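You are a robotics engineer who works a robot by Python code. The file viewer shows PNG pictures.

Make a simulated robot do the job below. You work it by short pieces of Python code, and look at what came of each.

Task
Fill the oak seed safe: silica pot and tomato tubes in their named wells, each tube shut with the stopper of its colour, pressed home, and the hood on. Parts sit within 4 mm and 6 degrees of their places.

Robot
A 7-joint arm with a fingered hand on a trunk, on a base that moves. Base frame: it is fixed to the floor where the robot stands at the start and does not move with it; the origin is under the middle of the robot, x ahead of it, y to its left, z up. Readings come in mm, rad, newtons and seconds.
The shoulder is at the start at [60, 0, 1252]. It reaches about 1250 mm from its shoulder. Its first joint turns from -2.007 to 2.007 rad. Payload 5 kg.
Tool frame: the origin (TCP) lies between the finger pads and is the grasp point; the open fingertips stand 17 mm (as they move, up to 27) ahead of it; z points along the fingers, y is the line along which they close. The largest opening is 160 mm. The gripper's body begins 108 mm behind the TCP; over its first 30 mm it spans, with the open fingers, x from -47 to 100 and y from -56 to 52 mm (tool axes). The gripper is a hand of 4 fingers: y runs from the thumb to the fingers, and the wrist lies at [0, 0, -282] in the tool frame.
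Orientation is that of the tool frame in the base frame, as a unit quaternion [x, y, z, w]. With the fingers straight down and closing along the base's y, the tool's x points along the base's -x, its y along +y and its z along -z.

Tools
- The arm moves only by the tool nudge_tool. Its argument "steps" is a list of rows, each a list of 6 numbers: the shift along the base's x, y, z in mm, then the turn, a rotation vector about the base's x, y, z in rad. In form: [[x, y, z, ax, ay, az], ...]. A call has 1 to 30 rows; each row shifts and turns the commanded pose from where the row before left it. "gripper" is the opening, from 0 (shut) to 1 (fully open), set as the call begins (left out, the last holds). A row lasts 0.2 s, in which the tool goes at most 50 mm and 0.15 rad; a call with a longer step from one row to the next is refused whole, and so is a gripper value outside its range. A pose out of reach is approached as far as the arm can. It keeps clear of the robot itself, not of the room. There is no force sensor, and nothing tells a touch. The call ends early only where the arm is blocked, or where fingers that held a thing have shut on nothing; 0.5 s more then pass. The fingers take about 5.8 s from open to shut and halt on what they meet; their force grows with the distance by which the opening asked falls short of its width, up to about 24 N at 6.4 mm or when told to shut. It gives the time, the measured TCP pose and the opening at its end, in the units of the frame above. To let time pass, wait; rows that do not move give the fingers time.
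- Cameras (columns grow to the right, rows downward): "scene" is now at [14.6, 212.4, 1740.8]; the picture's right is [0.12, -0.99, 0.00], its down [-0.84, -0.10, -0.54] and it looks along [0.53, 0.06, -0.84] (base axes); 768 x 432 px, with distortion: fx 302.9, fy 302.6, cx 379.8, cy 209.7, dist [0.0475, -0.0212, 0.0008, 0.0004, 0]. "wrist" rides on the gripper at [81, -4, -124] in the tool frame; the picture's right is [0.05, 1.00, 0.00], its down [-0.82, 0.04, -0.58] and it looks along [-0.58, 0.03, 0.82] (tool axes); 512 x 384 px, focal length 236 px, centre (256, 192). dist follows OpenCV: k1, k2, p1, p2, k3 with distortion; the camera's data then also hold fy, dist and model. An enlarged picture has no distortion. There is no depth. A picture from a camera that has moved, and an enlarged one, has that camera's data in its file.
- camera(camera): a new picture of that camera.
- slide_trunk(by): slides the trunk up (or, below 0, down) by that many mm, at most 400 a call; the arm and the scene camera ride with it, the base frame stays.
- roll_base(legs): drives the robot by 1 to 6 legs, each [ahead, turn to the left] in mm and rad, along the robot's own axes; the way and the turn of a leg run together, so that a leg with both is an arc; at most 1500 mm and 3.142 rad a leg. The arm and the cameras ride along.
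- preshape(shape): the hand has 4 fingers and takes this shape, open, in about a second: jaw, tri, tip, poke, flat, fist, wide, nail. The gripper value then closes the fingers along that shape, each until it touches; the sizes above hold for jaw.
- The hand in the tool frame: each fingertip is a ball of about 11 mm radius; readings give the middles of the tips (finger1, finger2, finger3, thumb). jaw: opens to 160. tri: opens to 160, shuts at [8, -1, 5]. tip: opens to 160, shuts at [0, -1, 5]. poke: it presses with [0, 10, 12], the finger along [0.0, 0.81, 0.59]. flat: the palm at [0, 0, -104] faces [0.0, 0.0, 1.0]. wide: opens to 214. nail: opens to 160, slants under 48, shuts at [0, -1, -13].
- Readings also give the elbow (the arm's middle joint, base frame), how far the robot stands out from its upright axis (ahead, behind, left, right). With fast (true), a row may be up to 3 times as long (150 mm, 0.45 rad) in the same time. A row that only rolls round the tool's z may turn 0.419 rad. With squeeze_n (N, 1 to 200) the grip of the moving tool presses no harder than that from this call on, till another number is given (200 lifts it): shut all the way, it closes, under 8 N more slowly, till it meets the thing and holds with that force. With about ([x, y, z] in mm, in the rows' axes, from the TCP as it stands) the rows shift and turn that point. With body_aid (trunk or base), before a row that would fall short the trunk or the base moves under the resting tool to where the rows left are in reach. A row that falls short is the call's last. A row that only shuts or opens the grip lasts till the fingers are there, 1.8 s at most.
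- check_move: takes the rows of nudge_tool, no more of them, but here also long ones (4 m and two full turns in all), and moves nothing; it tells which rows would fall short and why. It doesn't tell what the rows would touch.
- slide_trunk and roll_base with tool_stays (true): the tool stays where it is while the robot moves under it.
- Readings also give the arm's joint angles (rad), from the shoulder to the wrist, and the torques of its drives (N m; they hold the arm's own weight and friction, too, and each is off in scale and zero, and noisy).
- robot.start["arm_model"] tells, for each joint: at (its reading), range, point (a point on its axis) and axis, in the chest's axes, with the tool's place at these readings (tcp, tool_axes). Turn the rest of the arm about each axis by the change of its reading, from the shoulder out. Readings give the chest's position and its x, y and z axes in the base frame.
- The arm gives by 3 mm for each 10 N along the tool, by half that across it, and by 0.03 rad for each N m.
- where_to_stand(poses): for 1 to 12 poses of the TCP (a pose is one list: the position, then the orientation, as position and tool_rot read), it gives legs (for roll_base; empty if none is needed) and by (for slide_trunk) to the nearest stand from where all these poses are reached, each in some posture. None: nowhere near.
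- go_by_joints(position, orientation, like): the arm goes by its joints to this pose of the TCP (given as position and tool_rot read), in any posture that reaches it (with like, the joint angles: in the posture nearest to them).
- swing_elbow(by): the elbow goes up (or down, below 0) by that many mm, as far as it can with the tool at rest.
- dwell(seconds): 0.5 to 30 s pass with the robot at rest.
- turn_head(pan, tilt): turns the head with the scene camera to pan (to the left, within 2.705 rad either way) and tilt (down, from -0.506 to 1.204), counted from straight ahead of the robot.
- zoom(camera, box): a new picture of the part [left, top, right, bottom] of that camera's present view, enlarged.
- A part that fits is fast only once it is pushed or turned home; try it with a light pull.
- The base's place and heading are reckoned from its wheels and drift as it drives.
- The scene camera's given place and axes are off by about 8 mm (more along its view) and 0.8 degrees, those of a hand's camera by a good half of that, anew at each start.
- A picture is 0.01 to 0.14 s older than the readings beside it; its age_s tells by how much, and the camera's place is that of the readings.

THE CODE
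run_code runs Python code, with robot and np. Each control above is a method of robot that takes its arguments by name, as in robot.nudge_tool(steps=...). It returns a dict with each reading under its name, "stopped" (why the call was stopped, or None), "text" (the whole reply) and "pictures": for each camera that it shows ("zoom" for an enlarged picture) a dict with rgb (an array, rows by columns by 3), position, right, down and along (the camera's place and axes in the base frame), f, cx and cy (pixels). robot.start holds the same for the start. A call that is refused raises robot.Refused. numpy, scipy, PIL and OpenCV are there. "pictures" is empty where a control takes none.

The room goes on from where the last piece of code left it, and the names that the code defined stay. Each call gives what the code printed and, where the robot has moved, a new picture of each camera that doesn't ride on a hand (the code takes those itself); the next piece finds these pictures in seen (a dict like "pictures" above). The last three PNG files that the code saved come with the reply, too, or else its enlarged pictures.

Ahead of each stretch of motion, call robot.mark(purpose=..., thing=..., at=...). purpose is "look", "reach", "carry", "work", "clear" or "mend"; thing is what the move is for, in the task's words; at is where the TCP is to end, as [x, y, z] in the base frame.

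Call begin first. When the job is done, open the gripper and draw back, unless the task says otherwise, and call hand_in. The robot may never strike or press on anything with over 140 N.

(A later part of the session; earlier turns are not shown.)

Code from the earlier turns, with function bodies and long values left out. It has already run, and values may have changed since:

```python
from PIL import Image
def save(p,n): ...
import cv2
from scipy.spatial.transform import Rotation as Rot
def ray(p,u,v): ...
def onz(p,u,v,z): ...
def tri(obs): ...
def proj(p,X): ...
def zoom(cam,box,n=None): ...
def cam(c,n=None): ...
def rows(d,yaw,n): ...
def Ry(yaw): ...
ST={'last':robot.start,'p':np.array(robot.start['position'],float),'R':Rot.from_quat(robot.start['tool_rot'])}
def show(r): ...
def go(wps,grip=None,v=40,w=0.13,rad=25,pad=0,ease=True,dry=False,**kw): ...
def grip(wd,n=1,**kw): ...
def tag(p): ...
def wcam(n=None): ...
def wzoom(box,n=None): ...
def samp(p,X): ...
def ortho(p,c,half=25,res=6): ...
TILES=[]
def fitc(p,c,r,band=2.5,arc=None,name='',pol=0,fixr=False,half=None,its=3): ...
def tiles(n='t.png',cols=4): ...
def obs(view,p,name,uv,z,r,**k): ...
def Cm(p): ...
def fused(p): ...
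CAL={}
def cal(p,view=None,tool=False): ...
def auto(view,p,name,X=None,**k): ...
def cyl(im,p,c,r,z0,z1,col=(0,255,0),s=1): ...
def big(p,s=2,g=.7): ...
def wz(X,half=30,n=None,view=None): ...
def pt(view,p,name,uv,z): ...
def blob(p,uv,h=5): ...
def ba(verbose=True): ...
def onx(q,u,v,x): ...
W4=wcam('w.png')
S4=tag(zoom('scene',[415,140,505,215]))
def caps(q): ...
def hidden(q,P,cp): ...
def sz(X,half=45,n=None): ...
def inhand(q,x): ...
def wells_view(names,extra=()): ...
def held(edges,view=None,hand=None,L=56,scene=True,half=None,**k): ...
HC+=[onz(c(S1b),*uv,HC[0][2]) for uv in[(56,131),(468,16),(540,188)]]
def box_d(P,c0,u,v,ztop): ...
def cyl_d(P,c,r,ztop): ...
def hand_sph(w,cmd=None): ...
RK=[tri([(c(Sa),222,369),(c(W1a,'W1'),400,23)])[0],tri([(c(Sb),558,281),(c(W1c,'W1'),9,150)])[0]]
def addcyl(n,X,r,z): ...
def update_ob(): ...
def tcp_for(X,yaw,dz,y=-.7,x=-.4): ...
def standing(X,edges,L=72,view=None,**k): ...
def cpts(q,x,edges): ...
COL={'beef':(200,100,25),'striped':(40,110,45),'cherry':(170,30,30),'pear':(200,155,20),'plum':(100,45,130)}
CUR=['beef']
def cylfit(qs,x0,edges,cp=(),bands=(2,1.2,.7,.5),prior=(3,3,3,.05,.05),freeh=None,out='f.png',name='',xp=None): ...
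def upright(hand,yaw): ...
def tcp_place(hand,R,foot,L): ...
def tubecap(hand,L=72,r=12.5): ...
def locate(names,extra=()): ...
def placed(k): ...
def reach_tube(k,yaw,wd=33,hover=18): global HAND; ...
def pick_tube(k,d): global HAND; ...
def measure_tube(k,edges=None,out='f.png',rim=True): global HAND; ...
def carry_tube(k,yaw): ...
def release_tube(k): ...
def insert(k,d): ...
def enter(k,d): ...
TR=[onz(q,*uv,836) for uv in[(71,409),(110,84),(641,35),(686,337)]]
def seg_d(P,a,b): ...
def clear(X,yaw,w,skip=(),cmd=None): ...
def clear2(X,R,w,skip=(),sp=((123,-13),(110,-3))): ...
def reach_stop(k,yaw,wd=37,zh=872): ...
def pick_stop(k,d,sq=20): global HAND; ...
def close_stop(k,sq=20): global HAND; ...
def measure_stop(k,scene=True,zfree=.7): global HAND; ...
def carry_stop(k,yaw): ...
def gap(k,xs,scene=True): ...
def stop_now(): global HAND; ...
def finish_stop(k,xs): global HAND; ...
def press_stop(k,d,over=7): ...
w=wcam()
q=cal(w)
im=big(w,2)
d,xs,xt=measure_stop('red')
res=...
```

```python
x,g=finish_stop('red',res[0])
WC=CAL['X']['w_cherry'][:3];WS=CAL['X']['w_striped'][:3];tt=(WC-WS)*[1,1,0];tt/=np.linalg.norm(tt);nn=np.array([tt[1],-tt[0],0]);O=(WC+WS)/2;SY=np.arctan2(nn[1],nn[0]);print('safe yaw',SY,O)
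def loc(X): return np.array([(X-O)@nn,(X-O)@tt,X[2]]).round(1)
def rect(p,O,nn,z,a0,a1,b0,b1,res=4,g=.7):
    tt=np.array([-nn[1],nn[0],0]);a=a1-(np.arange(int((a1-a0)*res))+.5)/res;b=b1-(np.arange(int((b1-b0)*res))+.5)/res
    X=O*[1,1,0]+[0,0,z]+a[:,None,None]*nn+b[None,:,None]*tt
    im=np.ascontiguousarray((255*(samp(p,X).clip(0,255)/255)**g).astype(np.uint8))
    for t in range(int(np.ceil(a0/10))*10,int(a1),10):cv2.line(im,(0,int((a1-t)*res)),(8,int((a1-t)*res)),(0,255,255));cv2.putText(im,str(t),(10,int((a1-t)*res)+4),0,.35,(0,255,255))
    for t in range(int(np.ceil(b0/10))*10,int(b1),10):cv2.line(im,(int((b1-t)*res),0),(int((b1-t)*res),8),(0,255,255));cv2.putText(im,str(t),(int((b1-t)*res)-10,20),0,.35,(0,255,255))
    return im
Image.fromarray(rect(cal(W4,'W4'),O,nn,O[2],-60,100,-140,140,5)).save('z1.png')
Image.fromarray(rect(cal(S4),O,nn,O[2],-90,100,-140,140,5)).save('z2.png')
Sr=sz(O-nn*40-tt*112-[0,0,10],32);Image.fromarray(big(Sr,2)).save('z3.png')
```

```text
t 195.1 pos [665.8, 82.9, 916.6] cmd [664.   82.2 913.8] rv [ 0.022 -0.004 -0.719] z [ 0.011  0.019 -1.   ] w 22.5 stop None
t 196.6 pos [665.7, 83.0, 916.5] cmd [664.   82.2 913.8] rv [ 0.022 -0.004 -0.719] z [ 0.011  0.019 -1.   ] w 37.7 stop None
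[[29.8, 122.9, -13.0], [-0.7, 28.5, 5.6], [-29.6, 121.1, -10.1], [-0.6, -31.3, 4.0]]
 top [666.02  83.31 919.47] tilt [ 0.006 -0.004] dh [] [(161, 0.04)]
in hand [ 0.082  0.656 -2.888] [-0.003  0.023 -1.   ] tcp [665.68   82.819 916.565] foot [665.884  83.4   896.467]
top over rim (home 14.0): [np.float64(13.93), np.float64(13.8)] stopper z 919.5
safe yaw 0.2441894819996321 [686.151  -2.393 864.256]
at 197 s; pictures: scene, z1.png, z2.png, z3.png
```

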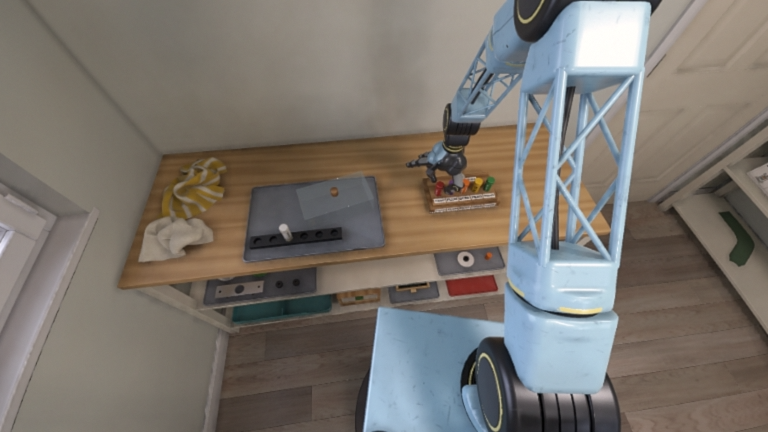

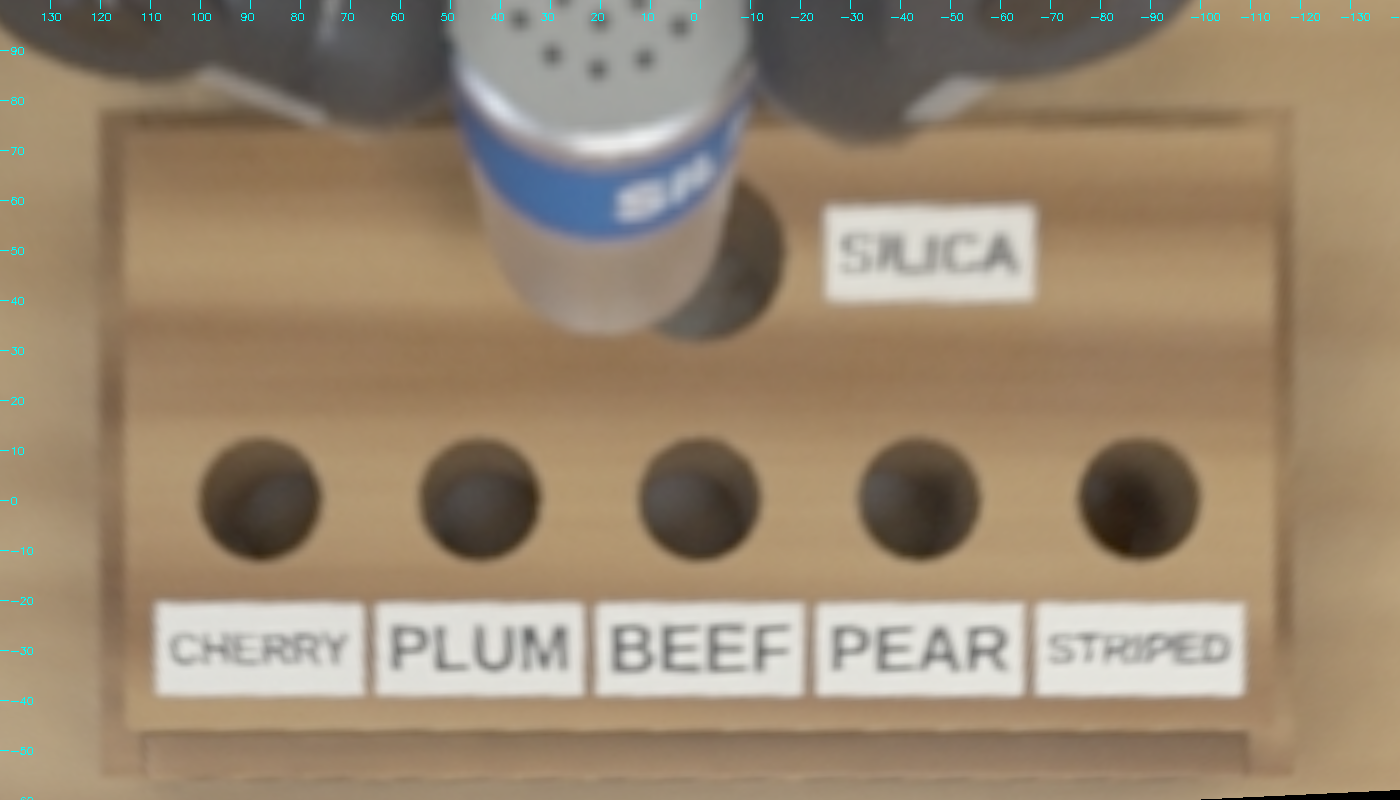

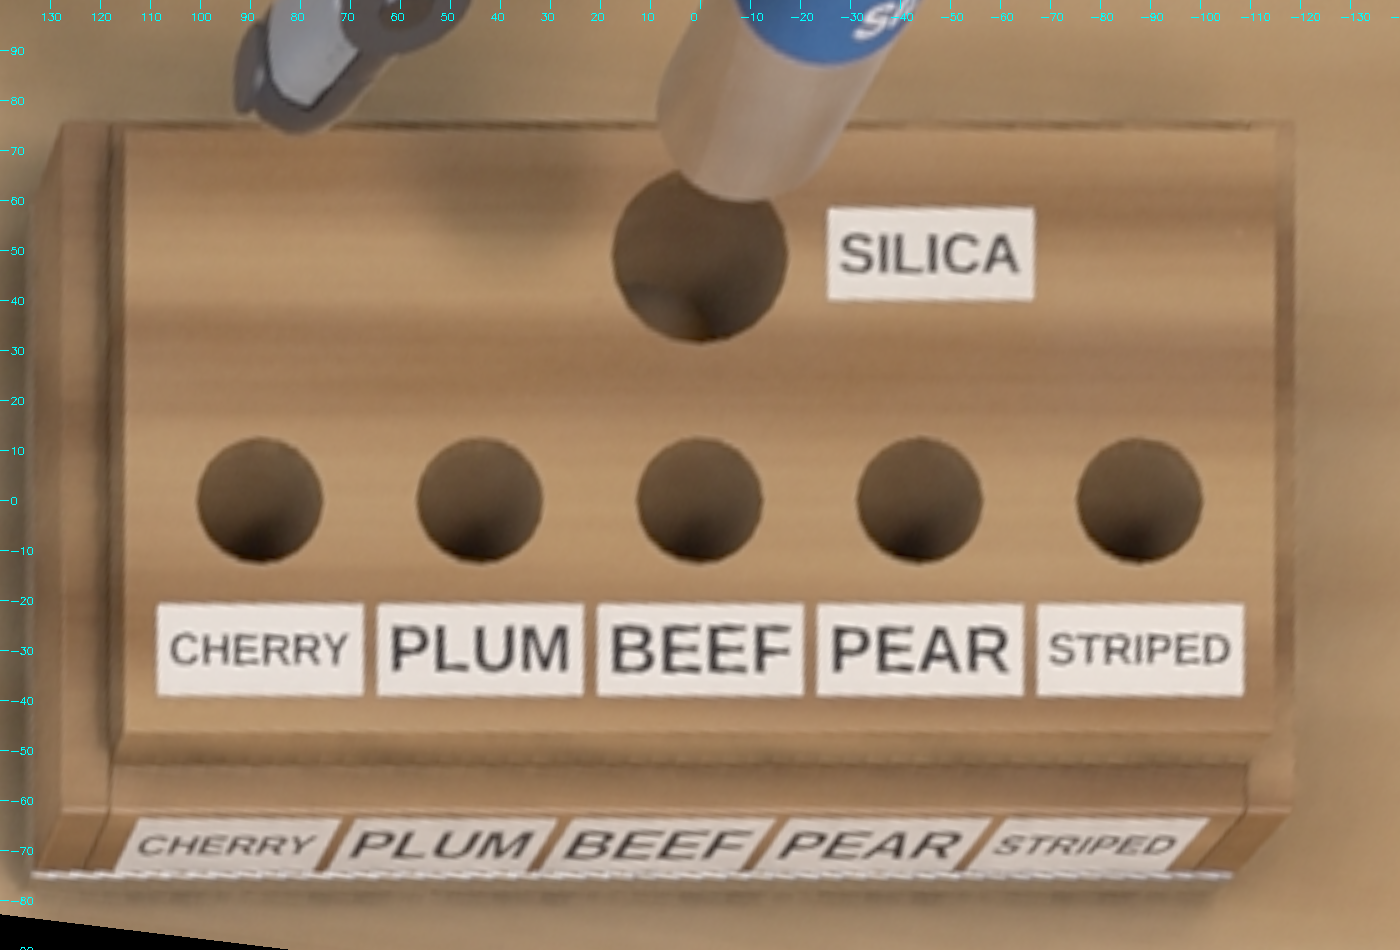

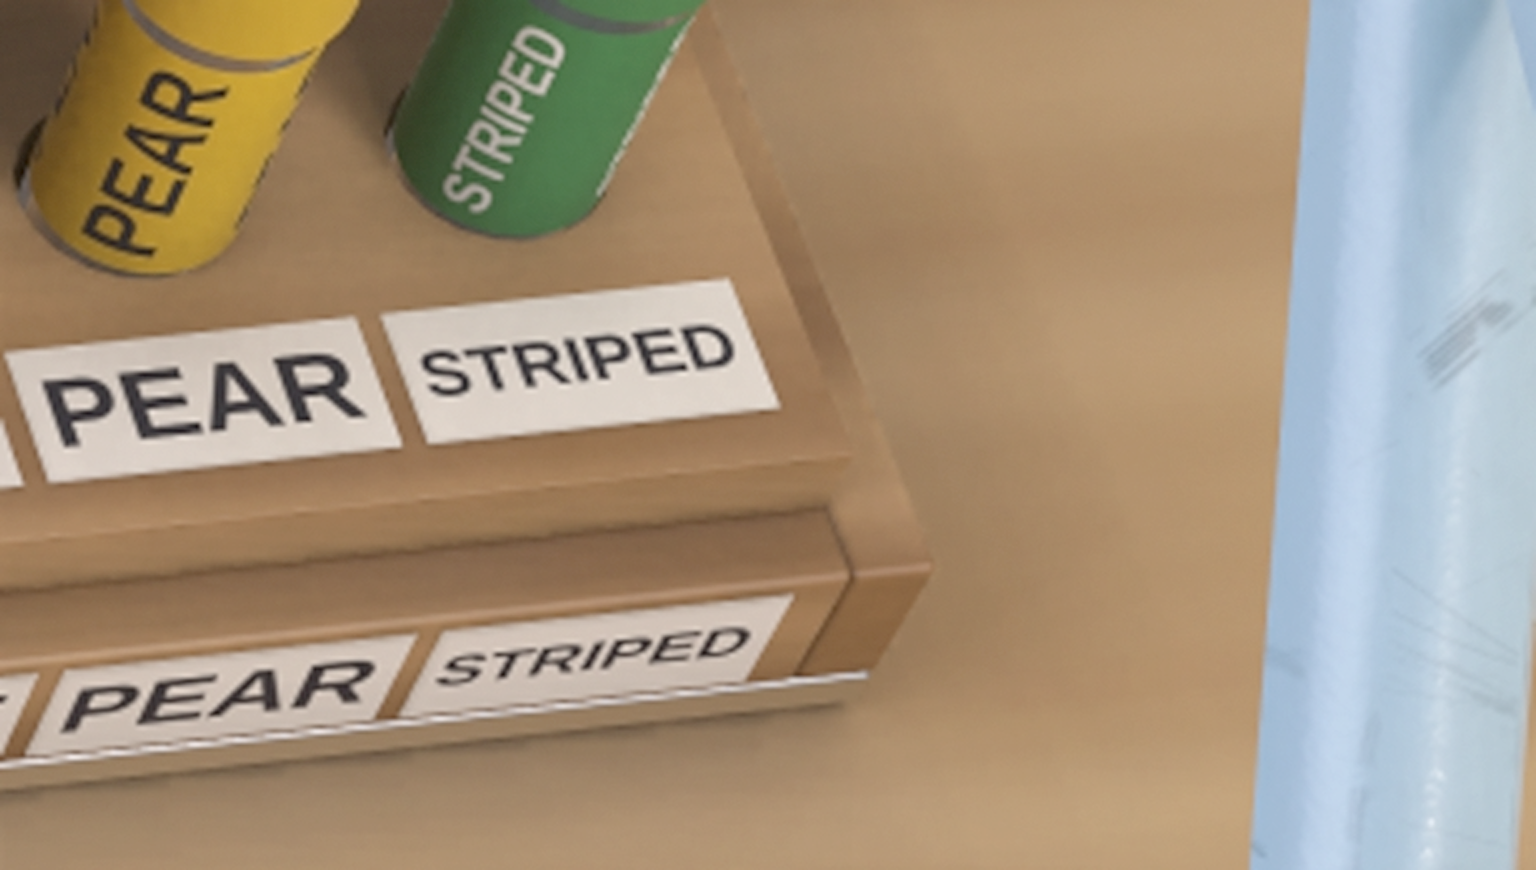

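```python
H=np.array(HC);Hc=H.mean(0);e=(H[1]-H[0]+H[2]-H[3])/2;f=(H[0]-H[3]+H[1]-H[2])/2;HY=np.arctan2(-f[0],f[1]);print(Hc,np.linalg.norm(e),np.linalg.norm(f),np.arctan2(e[1],e[0]),HY)
Sh=sz(Hc-[0,0,25],105);Sk=sz(Hc+[0,0,12],30)
kk,_=fitc(cal(Sk),Hc+[0,0,22],12.8,name='knob');TILES.clear()
if np.linalg.norm(kk[:2]-Hc[:2])<3:
    T=tcp_for([*Hc[:2],923],HY,0,y=1.0,x=-.2)
    robot.mark(purpose='reach',thing='hood',at=T.round(0).tolist())
    go([(ST['p']*[1,1,0]+[0,0,978],None),([T[0]-1,T[1],985],HY,46),([T[0]-1,T[1],950],HY,25)],grip=36,rad=28)
    Wh=wcam('w.png');hn=np.array([np.cos(HY),np.sin(HY),0])
    Image.fromarray(rect(cal(Sh),Hc,hn,Hc[2],-125,80,-140,160,5)).save('z1.png')
    Wk2=wz(Hc+[0,0,12],26);Image.fromarray(np.hstack([big(Wk2,435/384*1.3),big(Sk,1.3)])).save('z2.png')
```

```text
[591.656 436.939 904.09 ] 127.67798439845329 237.84149566499664 0.48441252741964214 0.48496339803842986
knob [592.38 436.92 926.09] r 12.9 inl 0.9
t 199.9 pos [593.4, 437.3, 951.8] cmd [590.9 436.  950. ] rv [ 0.002 -0.002  0.487] z [ 0.001  0.002 -1.   ] w 37.7 stop None
at 200 s; pictures: scene, w.png, z1.png, z2.png
```

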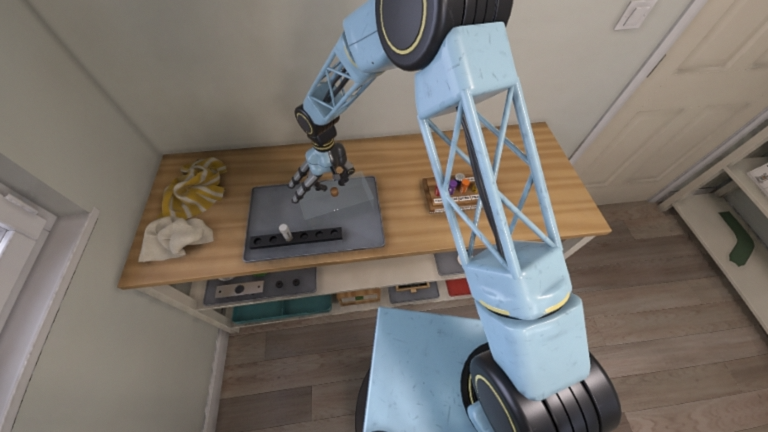

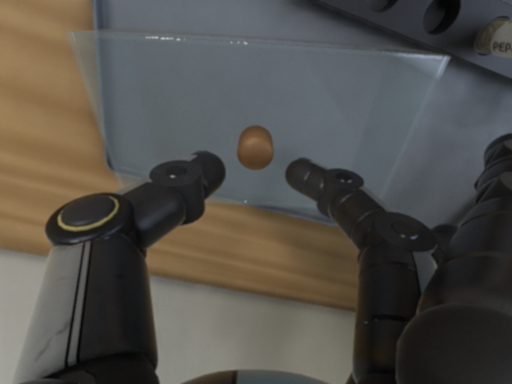

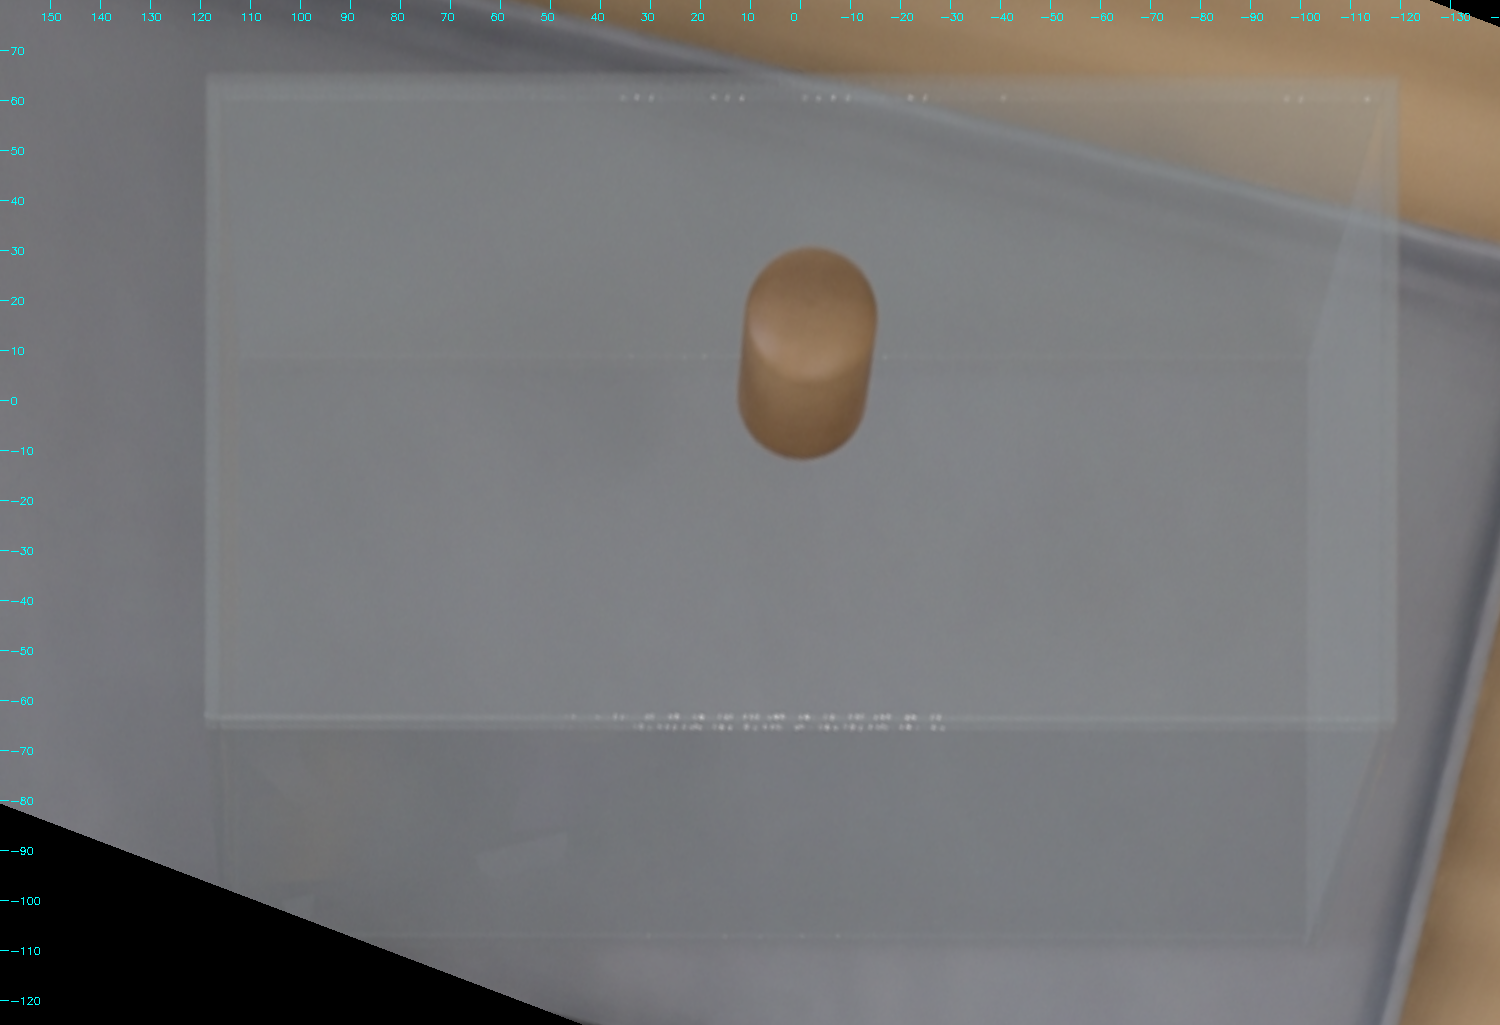

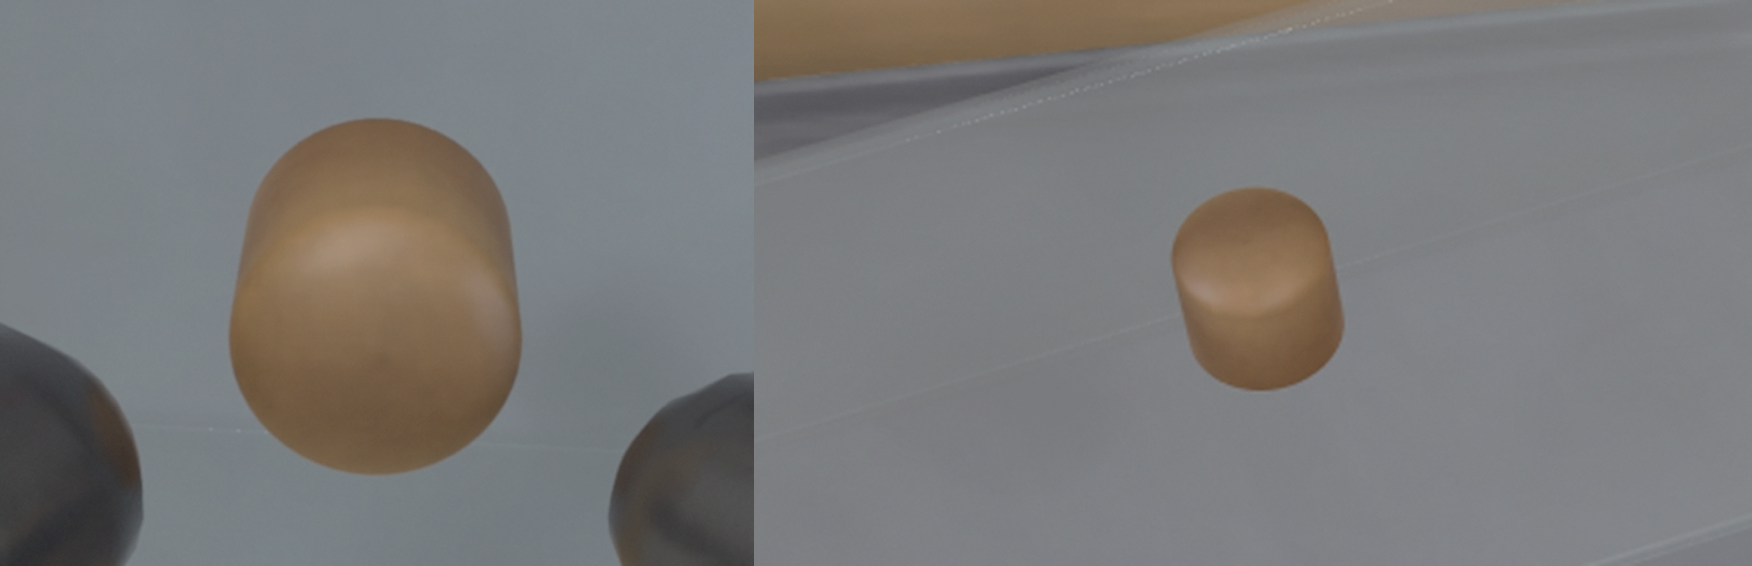

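```python
COL['knob']=(170,120,70);CUR[0]='knob'
KNOB=[('c',0,12.8,'far',1),('c',-22,12.8,'near',-1),('s',-2,-20,12.8,1)]
xk=cylfit([cal(Sk)],[*kk[:2],926.1,0,0],KNOB,prior=(2,2,.01,.0001,.0001),freeh=[1,.01,.2],out=None)
x,foot,q=standing(xk,KNOB,L=22,scene=False,prior=(3,3,.3,.002,.002),out=None);d=tcp_for(x,HY,-3.3,y=1.0,x=-.2)-q['tcp'];print(d)
go([(ST['p']+d*[.8,.8,0]-[0,0,5],None,8),(ST['p']+d*[.8,.8,1]+[0,0,.8],None,12)],rad=4)
x,foot,q=standing(xk,KNOB,L=22,scene=False,prior=(3,3,.5,.002,.002),out='z1.png');HAND=inhand(q,x)
HL=[((-64,-119,0),(-64,119,0)),((64,-119,0),(64,119,0)),((-64,119,0),(64,119,0)),((-64,-119,0),(64,-119,0))]
HB=[((-64,-119,-76.6),(-64,119,-76.6)),((-64,119,-76.6),(64,119,-76.6)),((-64,-119,-76.6),(64,-119,-76.6)),((64,-119,-76.6),(64,119,-76.6))]
def hpose(x): return x[:3],Rot.from_rotvec([x[3],x[4],0])*Rot.from_rotvec([0,0,x[5]])
def hdraw(q,x,s=2,lines=None,col=(0,255,255),im=None):
    im=big(q,s) if im is None else im;t,R=hpose(x)
    for a,b in lines or HL+HB:
        for u in proj(q,t+R.apply(np.linspace(a,b,int(np.linalg.norm(np.subtract(a,b))/6)+1)))*s:
            if abs(u).max()<2000:cv2.circle(im,(int(u[0]*16-8),int(u[1]*16-8)),14,col,-1,cv2.LINE_AA,4)
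    return im
XH=np.array([xk[0],xk[1],904.1,0,0,HY-.003])
Image.fromarray(hdraw(cal(wcam()),XH,3)).save('z2.png')
```

```text
top [592.67 437.03 926.1 ] tilt [-0.  0.] dh [-0.23  0.    0.1 ] [(106, 0.03)]
 top [592.89 437.02 926.4 ] tilt [0. 0.] dh [] [(106, 0.05)]
in hand [ 0.76  -0.209 25.764] [-0.003 -0.001 -1.   ] tcp [593.394 437.537 952.171] foot [592.889 437.018 904.405]
[ -0.214  -1.495 -29.066]
t 201.0 pos [591.8, 434.7, 923.9] cmd [590.8 434.8 921.7] rv [ 0.002 -0.004  0.487] z [ 0.003  0.003 -1.   ] w 37.7 stop None
 top [591.47 436.83 926.2 ] tilt [-0. -0.] dh [] [(106, 0.05)]
in hand [-0.757  1.625 -1.638] [-0.003  0.001 -1.   ] tcp [591.566 435.046 924.558] foot [591.476 436.837 904.2  ]
at 201 s; pictures: scene, z1.png, z2.png
```

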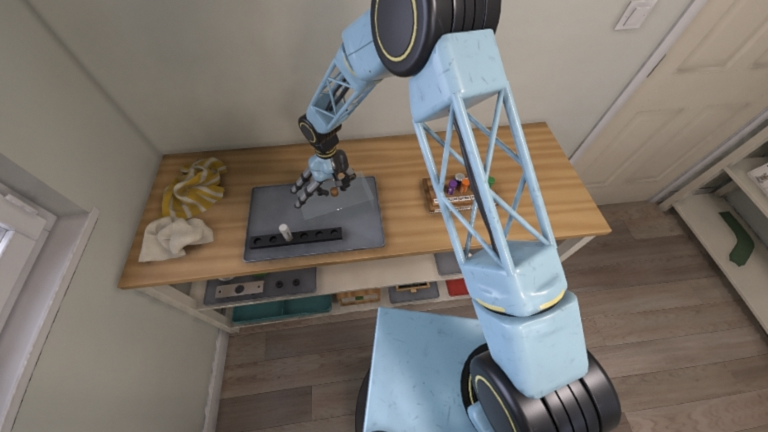

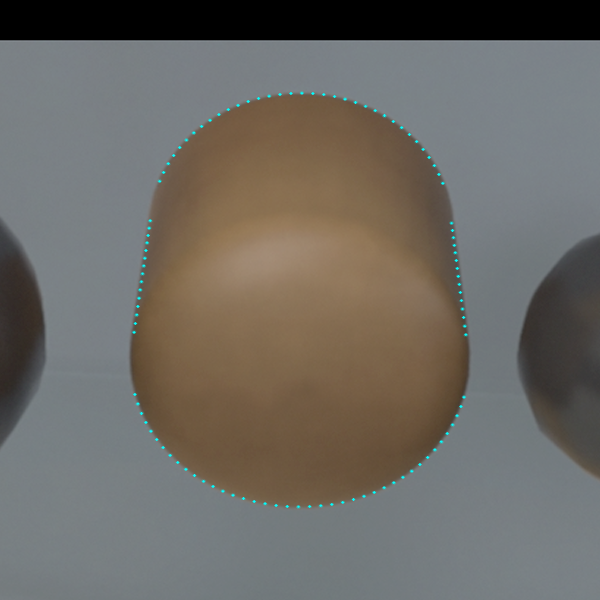

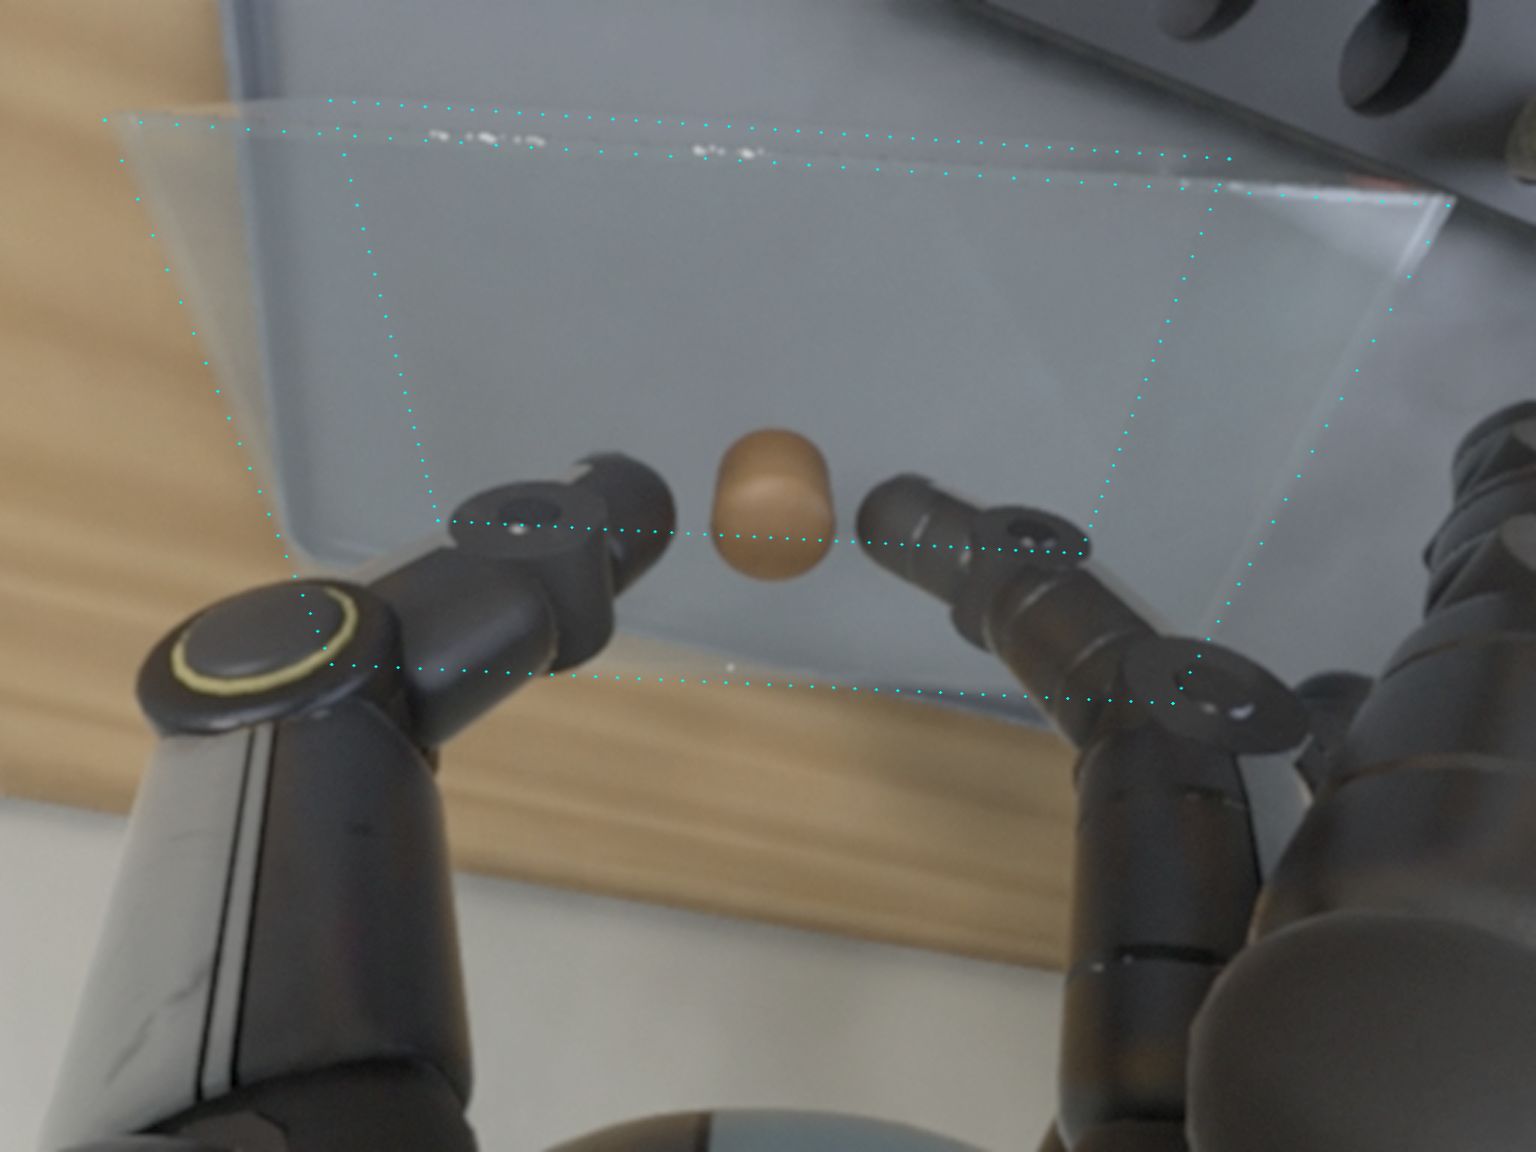

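```python
r=robot.nudge_tool(steps=[[0,0,-1.6,0,0,0]]+[[0.]*6]*6,gripper=13/160,squeeze_n=22);ST['p']=ST['p']-[0,0,1.6];ST['last']=r;show(r);print(r['fingertips'])
GO=O+nn*14;GO[2]=854.3+76.6
robot.mark(purpose='carry',thing='hood',at=(GO+[0,0,19]).round(0).tolist())
r=go([(ST['p']+[0,0,16],None,8),(ST['p']+[0,0,45],None,20)],rad=0);print(r['fingertips'],r['joint torques'])
HAND=(np.array([HAND[0][0],.8,-3.2]),HAND[1])
x,foot,q=held(KNOB,L=22,scene=False,prior=(3,3,1,.02,.02),out='z1.png');HAND=inhand(q,x)
XH=np.array([*foot,0,0,HY-.003])
Image.fromarray(hdraw(cal(wcam()),XH,3)).save('z2.png')
Image.fromarray(hdraw(cal(sz(foot-[0,0,25],105)),XH,2)).save('z3.png')
```

```text
t 202.9 pos [592.4, 434.4, 922.6] cmd [590.8 434.8 920.1] rv [ 0.002 -0.002  0.487] z [ 0.001  0.002 -1.   ] w 24.8 stop None
[[29.7, 96.6, 3.3], [-0.3, 19.8, 4.8], [-30.4, 98.8, 2.3], [0.3, -23.5, 3.2]]
t 204.2 pos [592.9, 435.3, 967.0] cmd [590.8 434.8 965.1] rv [ 0.002 -0.002  0.487] z [ 0.001  0.002 -1.   ] w 24.7 stop None
[[29.8, 95.5, 3.9], [-0.3, 19.8, 4.8], [-29.2, 94.3, 4.9], [0.3, -23.5, 3.2]] [1.22, -43.12, 4.83, -7.31, 0.01, 0.14, 0.1]
 top [593.74 436.31 970.84] tilt [0.004 0.002] dh [] [(77, 0.05)]
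in hand [-1.365  0.232 -3.689] [-0.006  0.001 -1.   ] tcp [592.642 435.481 967.15 ] foot [593.653 436.278 948.842]
at 204 s; pictures: scene, z1.png, z2.png, z3.png
```

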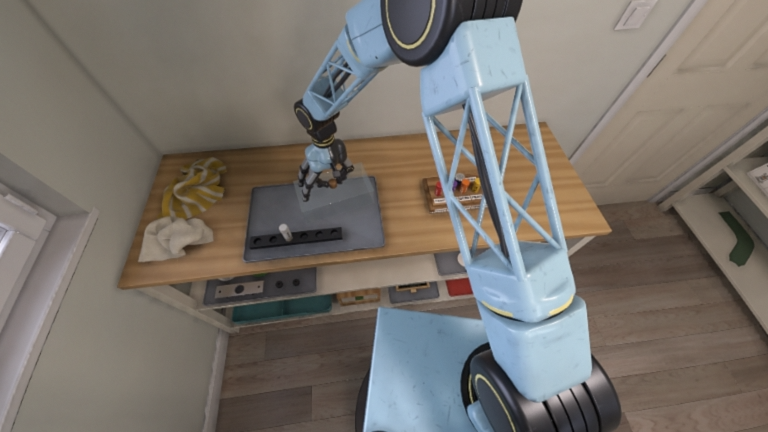

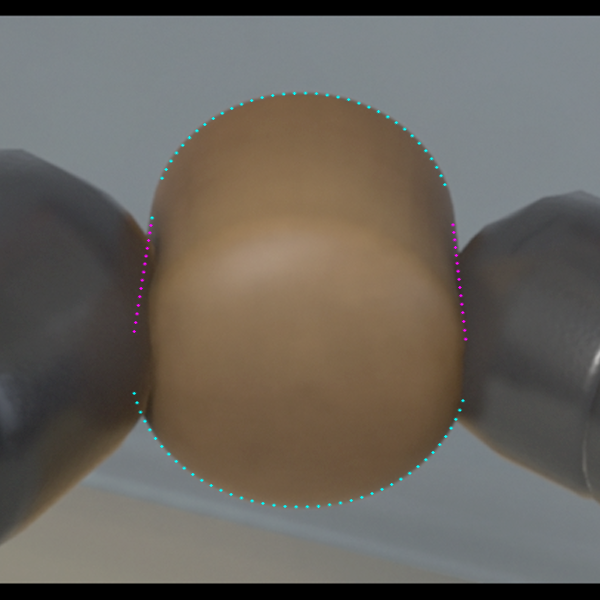

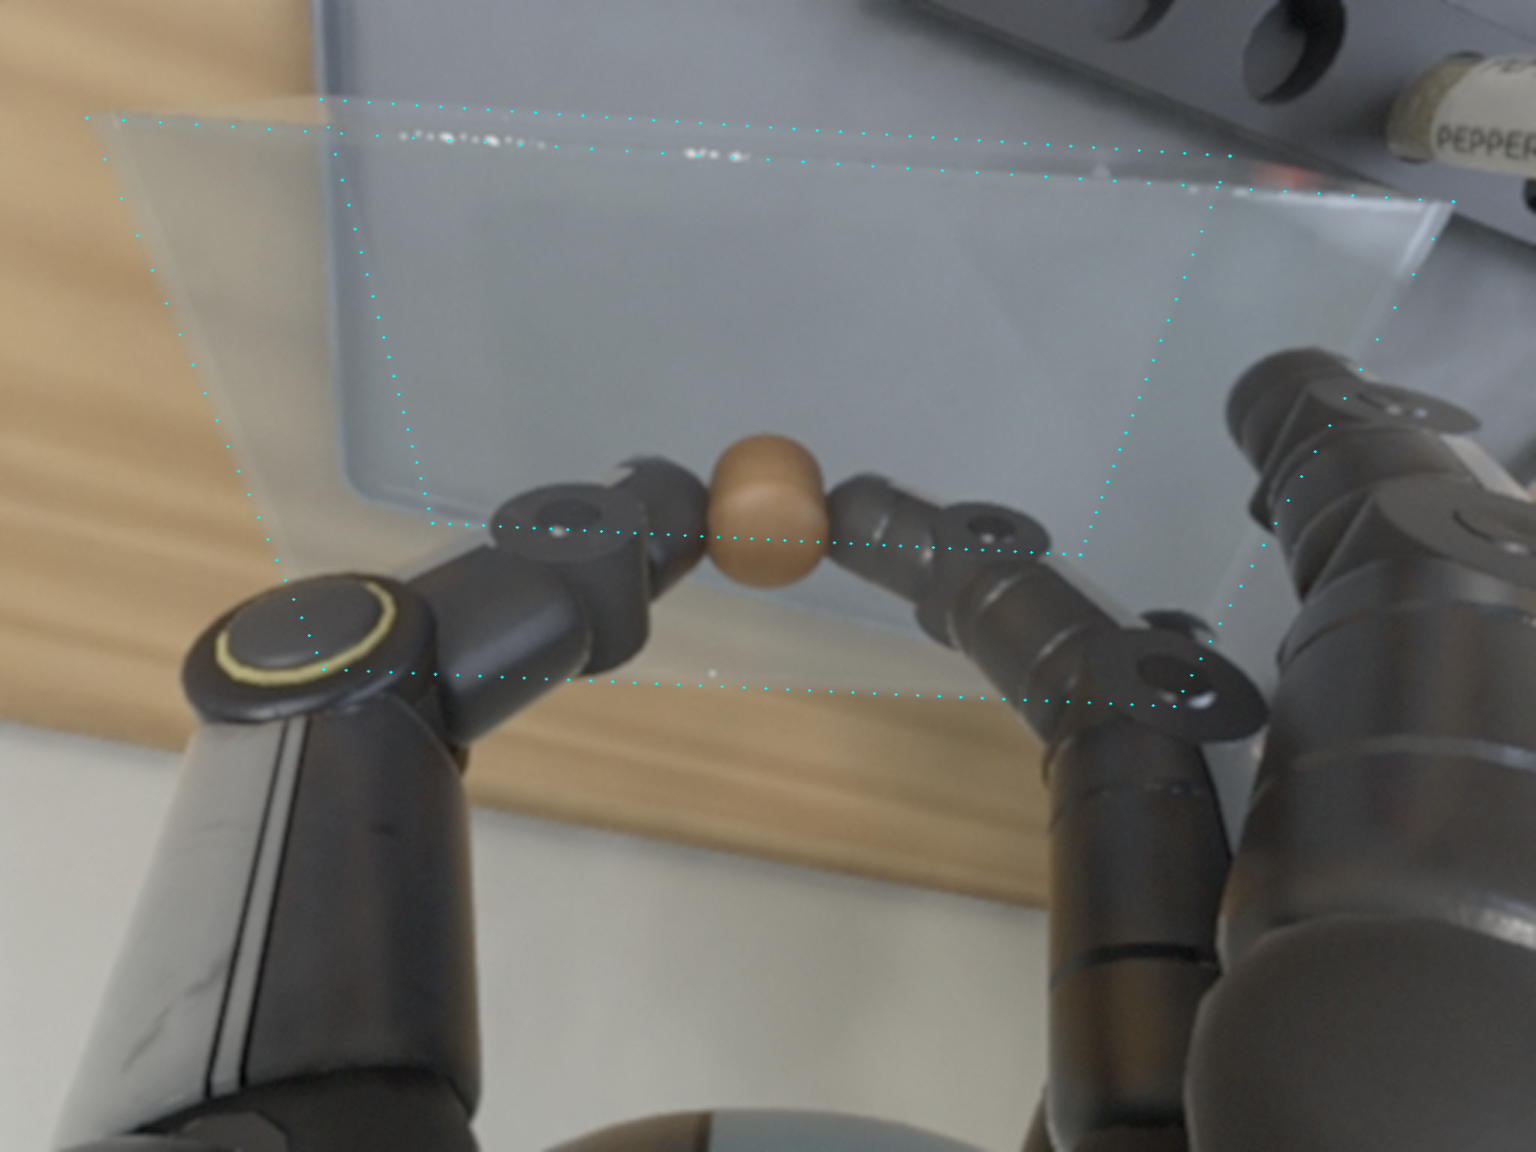

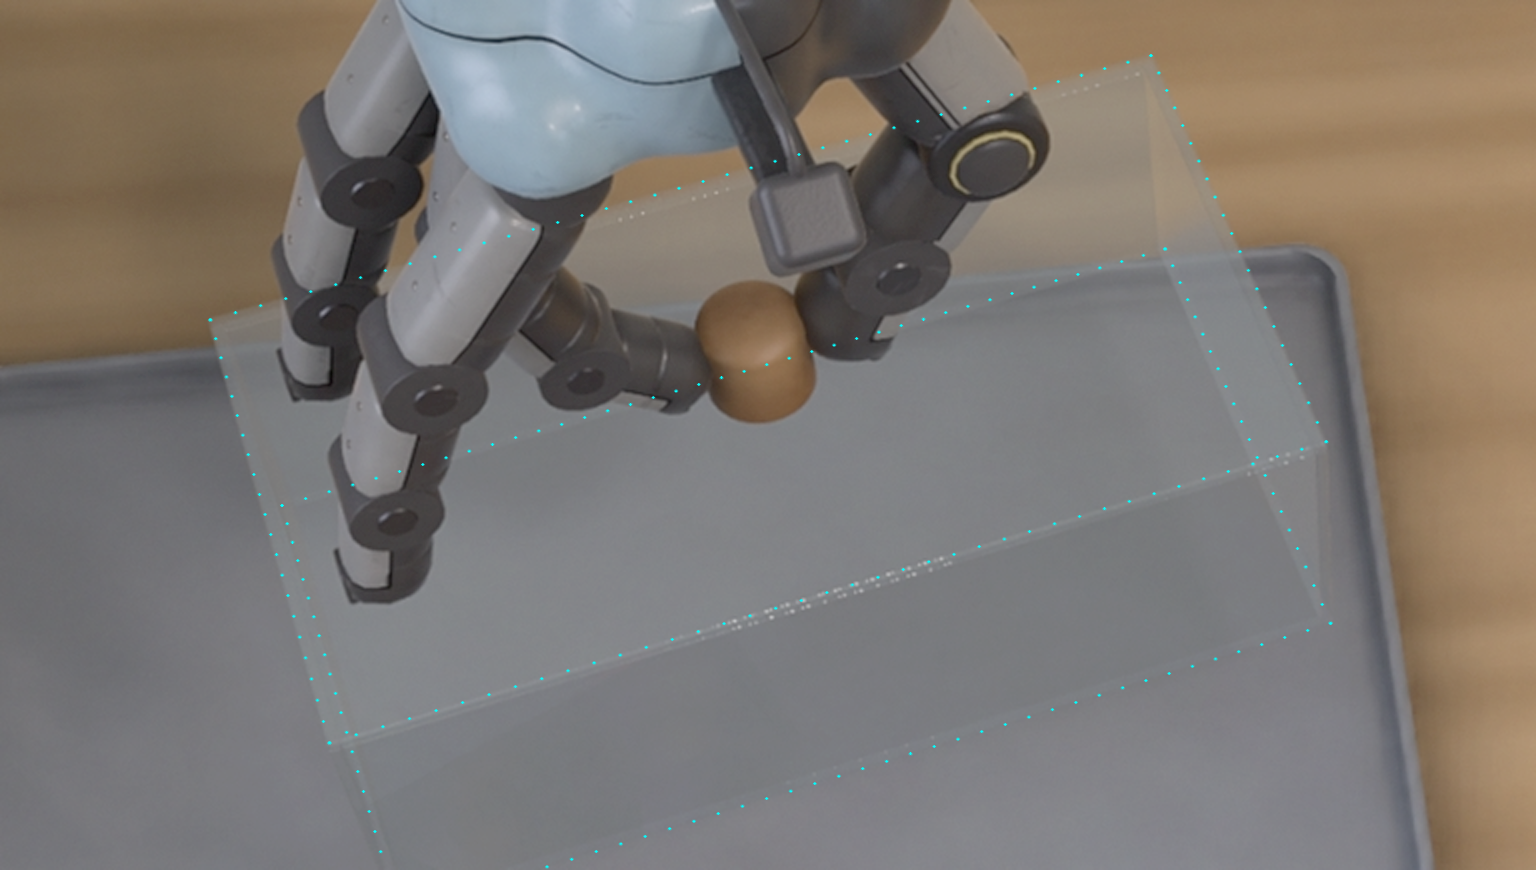

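```python
HO=q['R'].inv().apply(foot-q['tcp']);HR=q['R'].inv()*hpose(XH)[1]
R=Ry(SY+.003);T=GO+[0,0,17]-R.apply(HO)-[1.2,.3,1.2];print(T)
r=go([(ST['p']*[1,1,0]+[0,0,1045],None,30),([T[0],T[1],1045],R,36),(T,None,20)],rad=20)
def hood_guess():
    w=cal(wcam());Rh=w['R']*HR;z=Rh.apply([0,0,1]);xx=Rh.apply([1,0,0]);return np.array([*(w['tcp']+w['R'].apply(HO)),-z[1],z[0],np.arctan2(xx[1],xx[0])])
XH=hood_guess();print(XH)
Image.fromarray(hdraw(cal(wcam()),XH,3)).save('z2.png')
Image.fromarray(hdraw(cal(sz(XH[:3]-[0,0,45],105)),XH,2)).save('z3.png')
```

```text
[697.396   0.19  965.011]
t 208.7 pos [699.1, 1.8, 968.9] cmd [697.4   0.2 965. ] rv [-0.006  0.     0.249] z [ 0.001 -0.006 -1.   ] w 24.6 stop None
[699.99    1.852 950.726  -0.008   0.002   0.247]
at 209 s; pictures: scene, z2.png, z3.png
```

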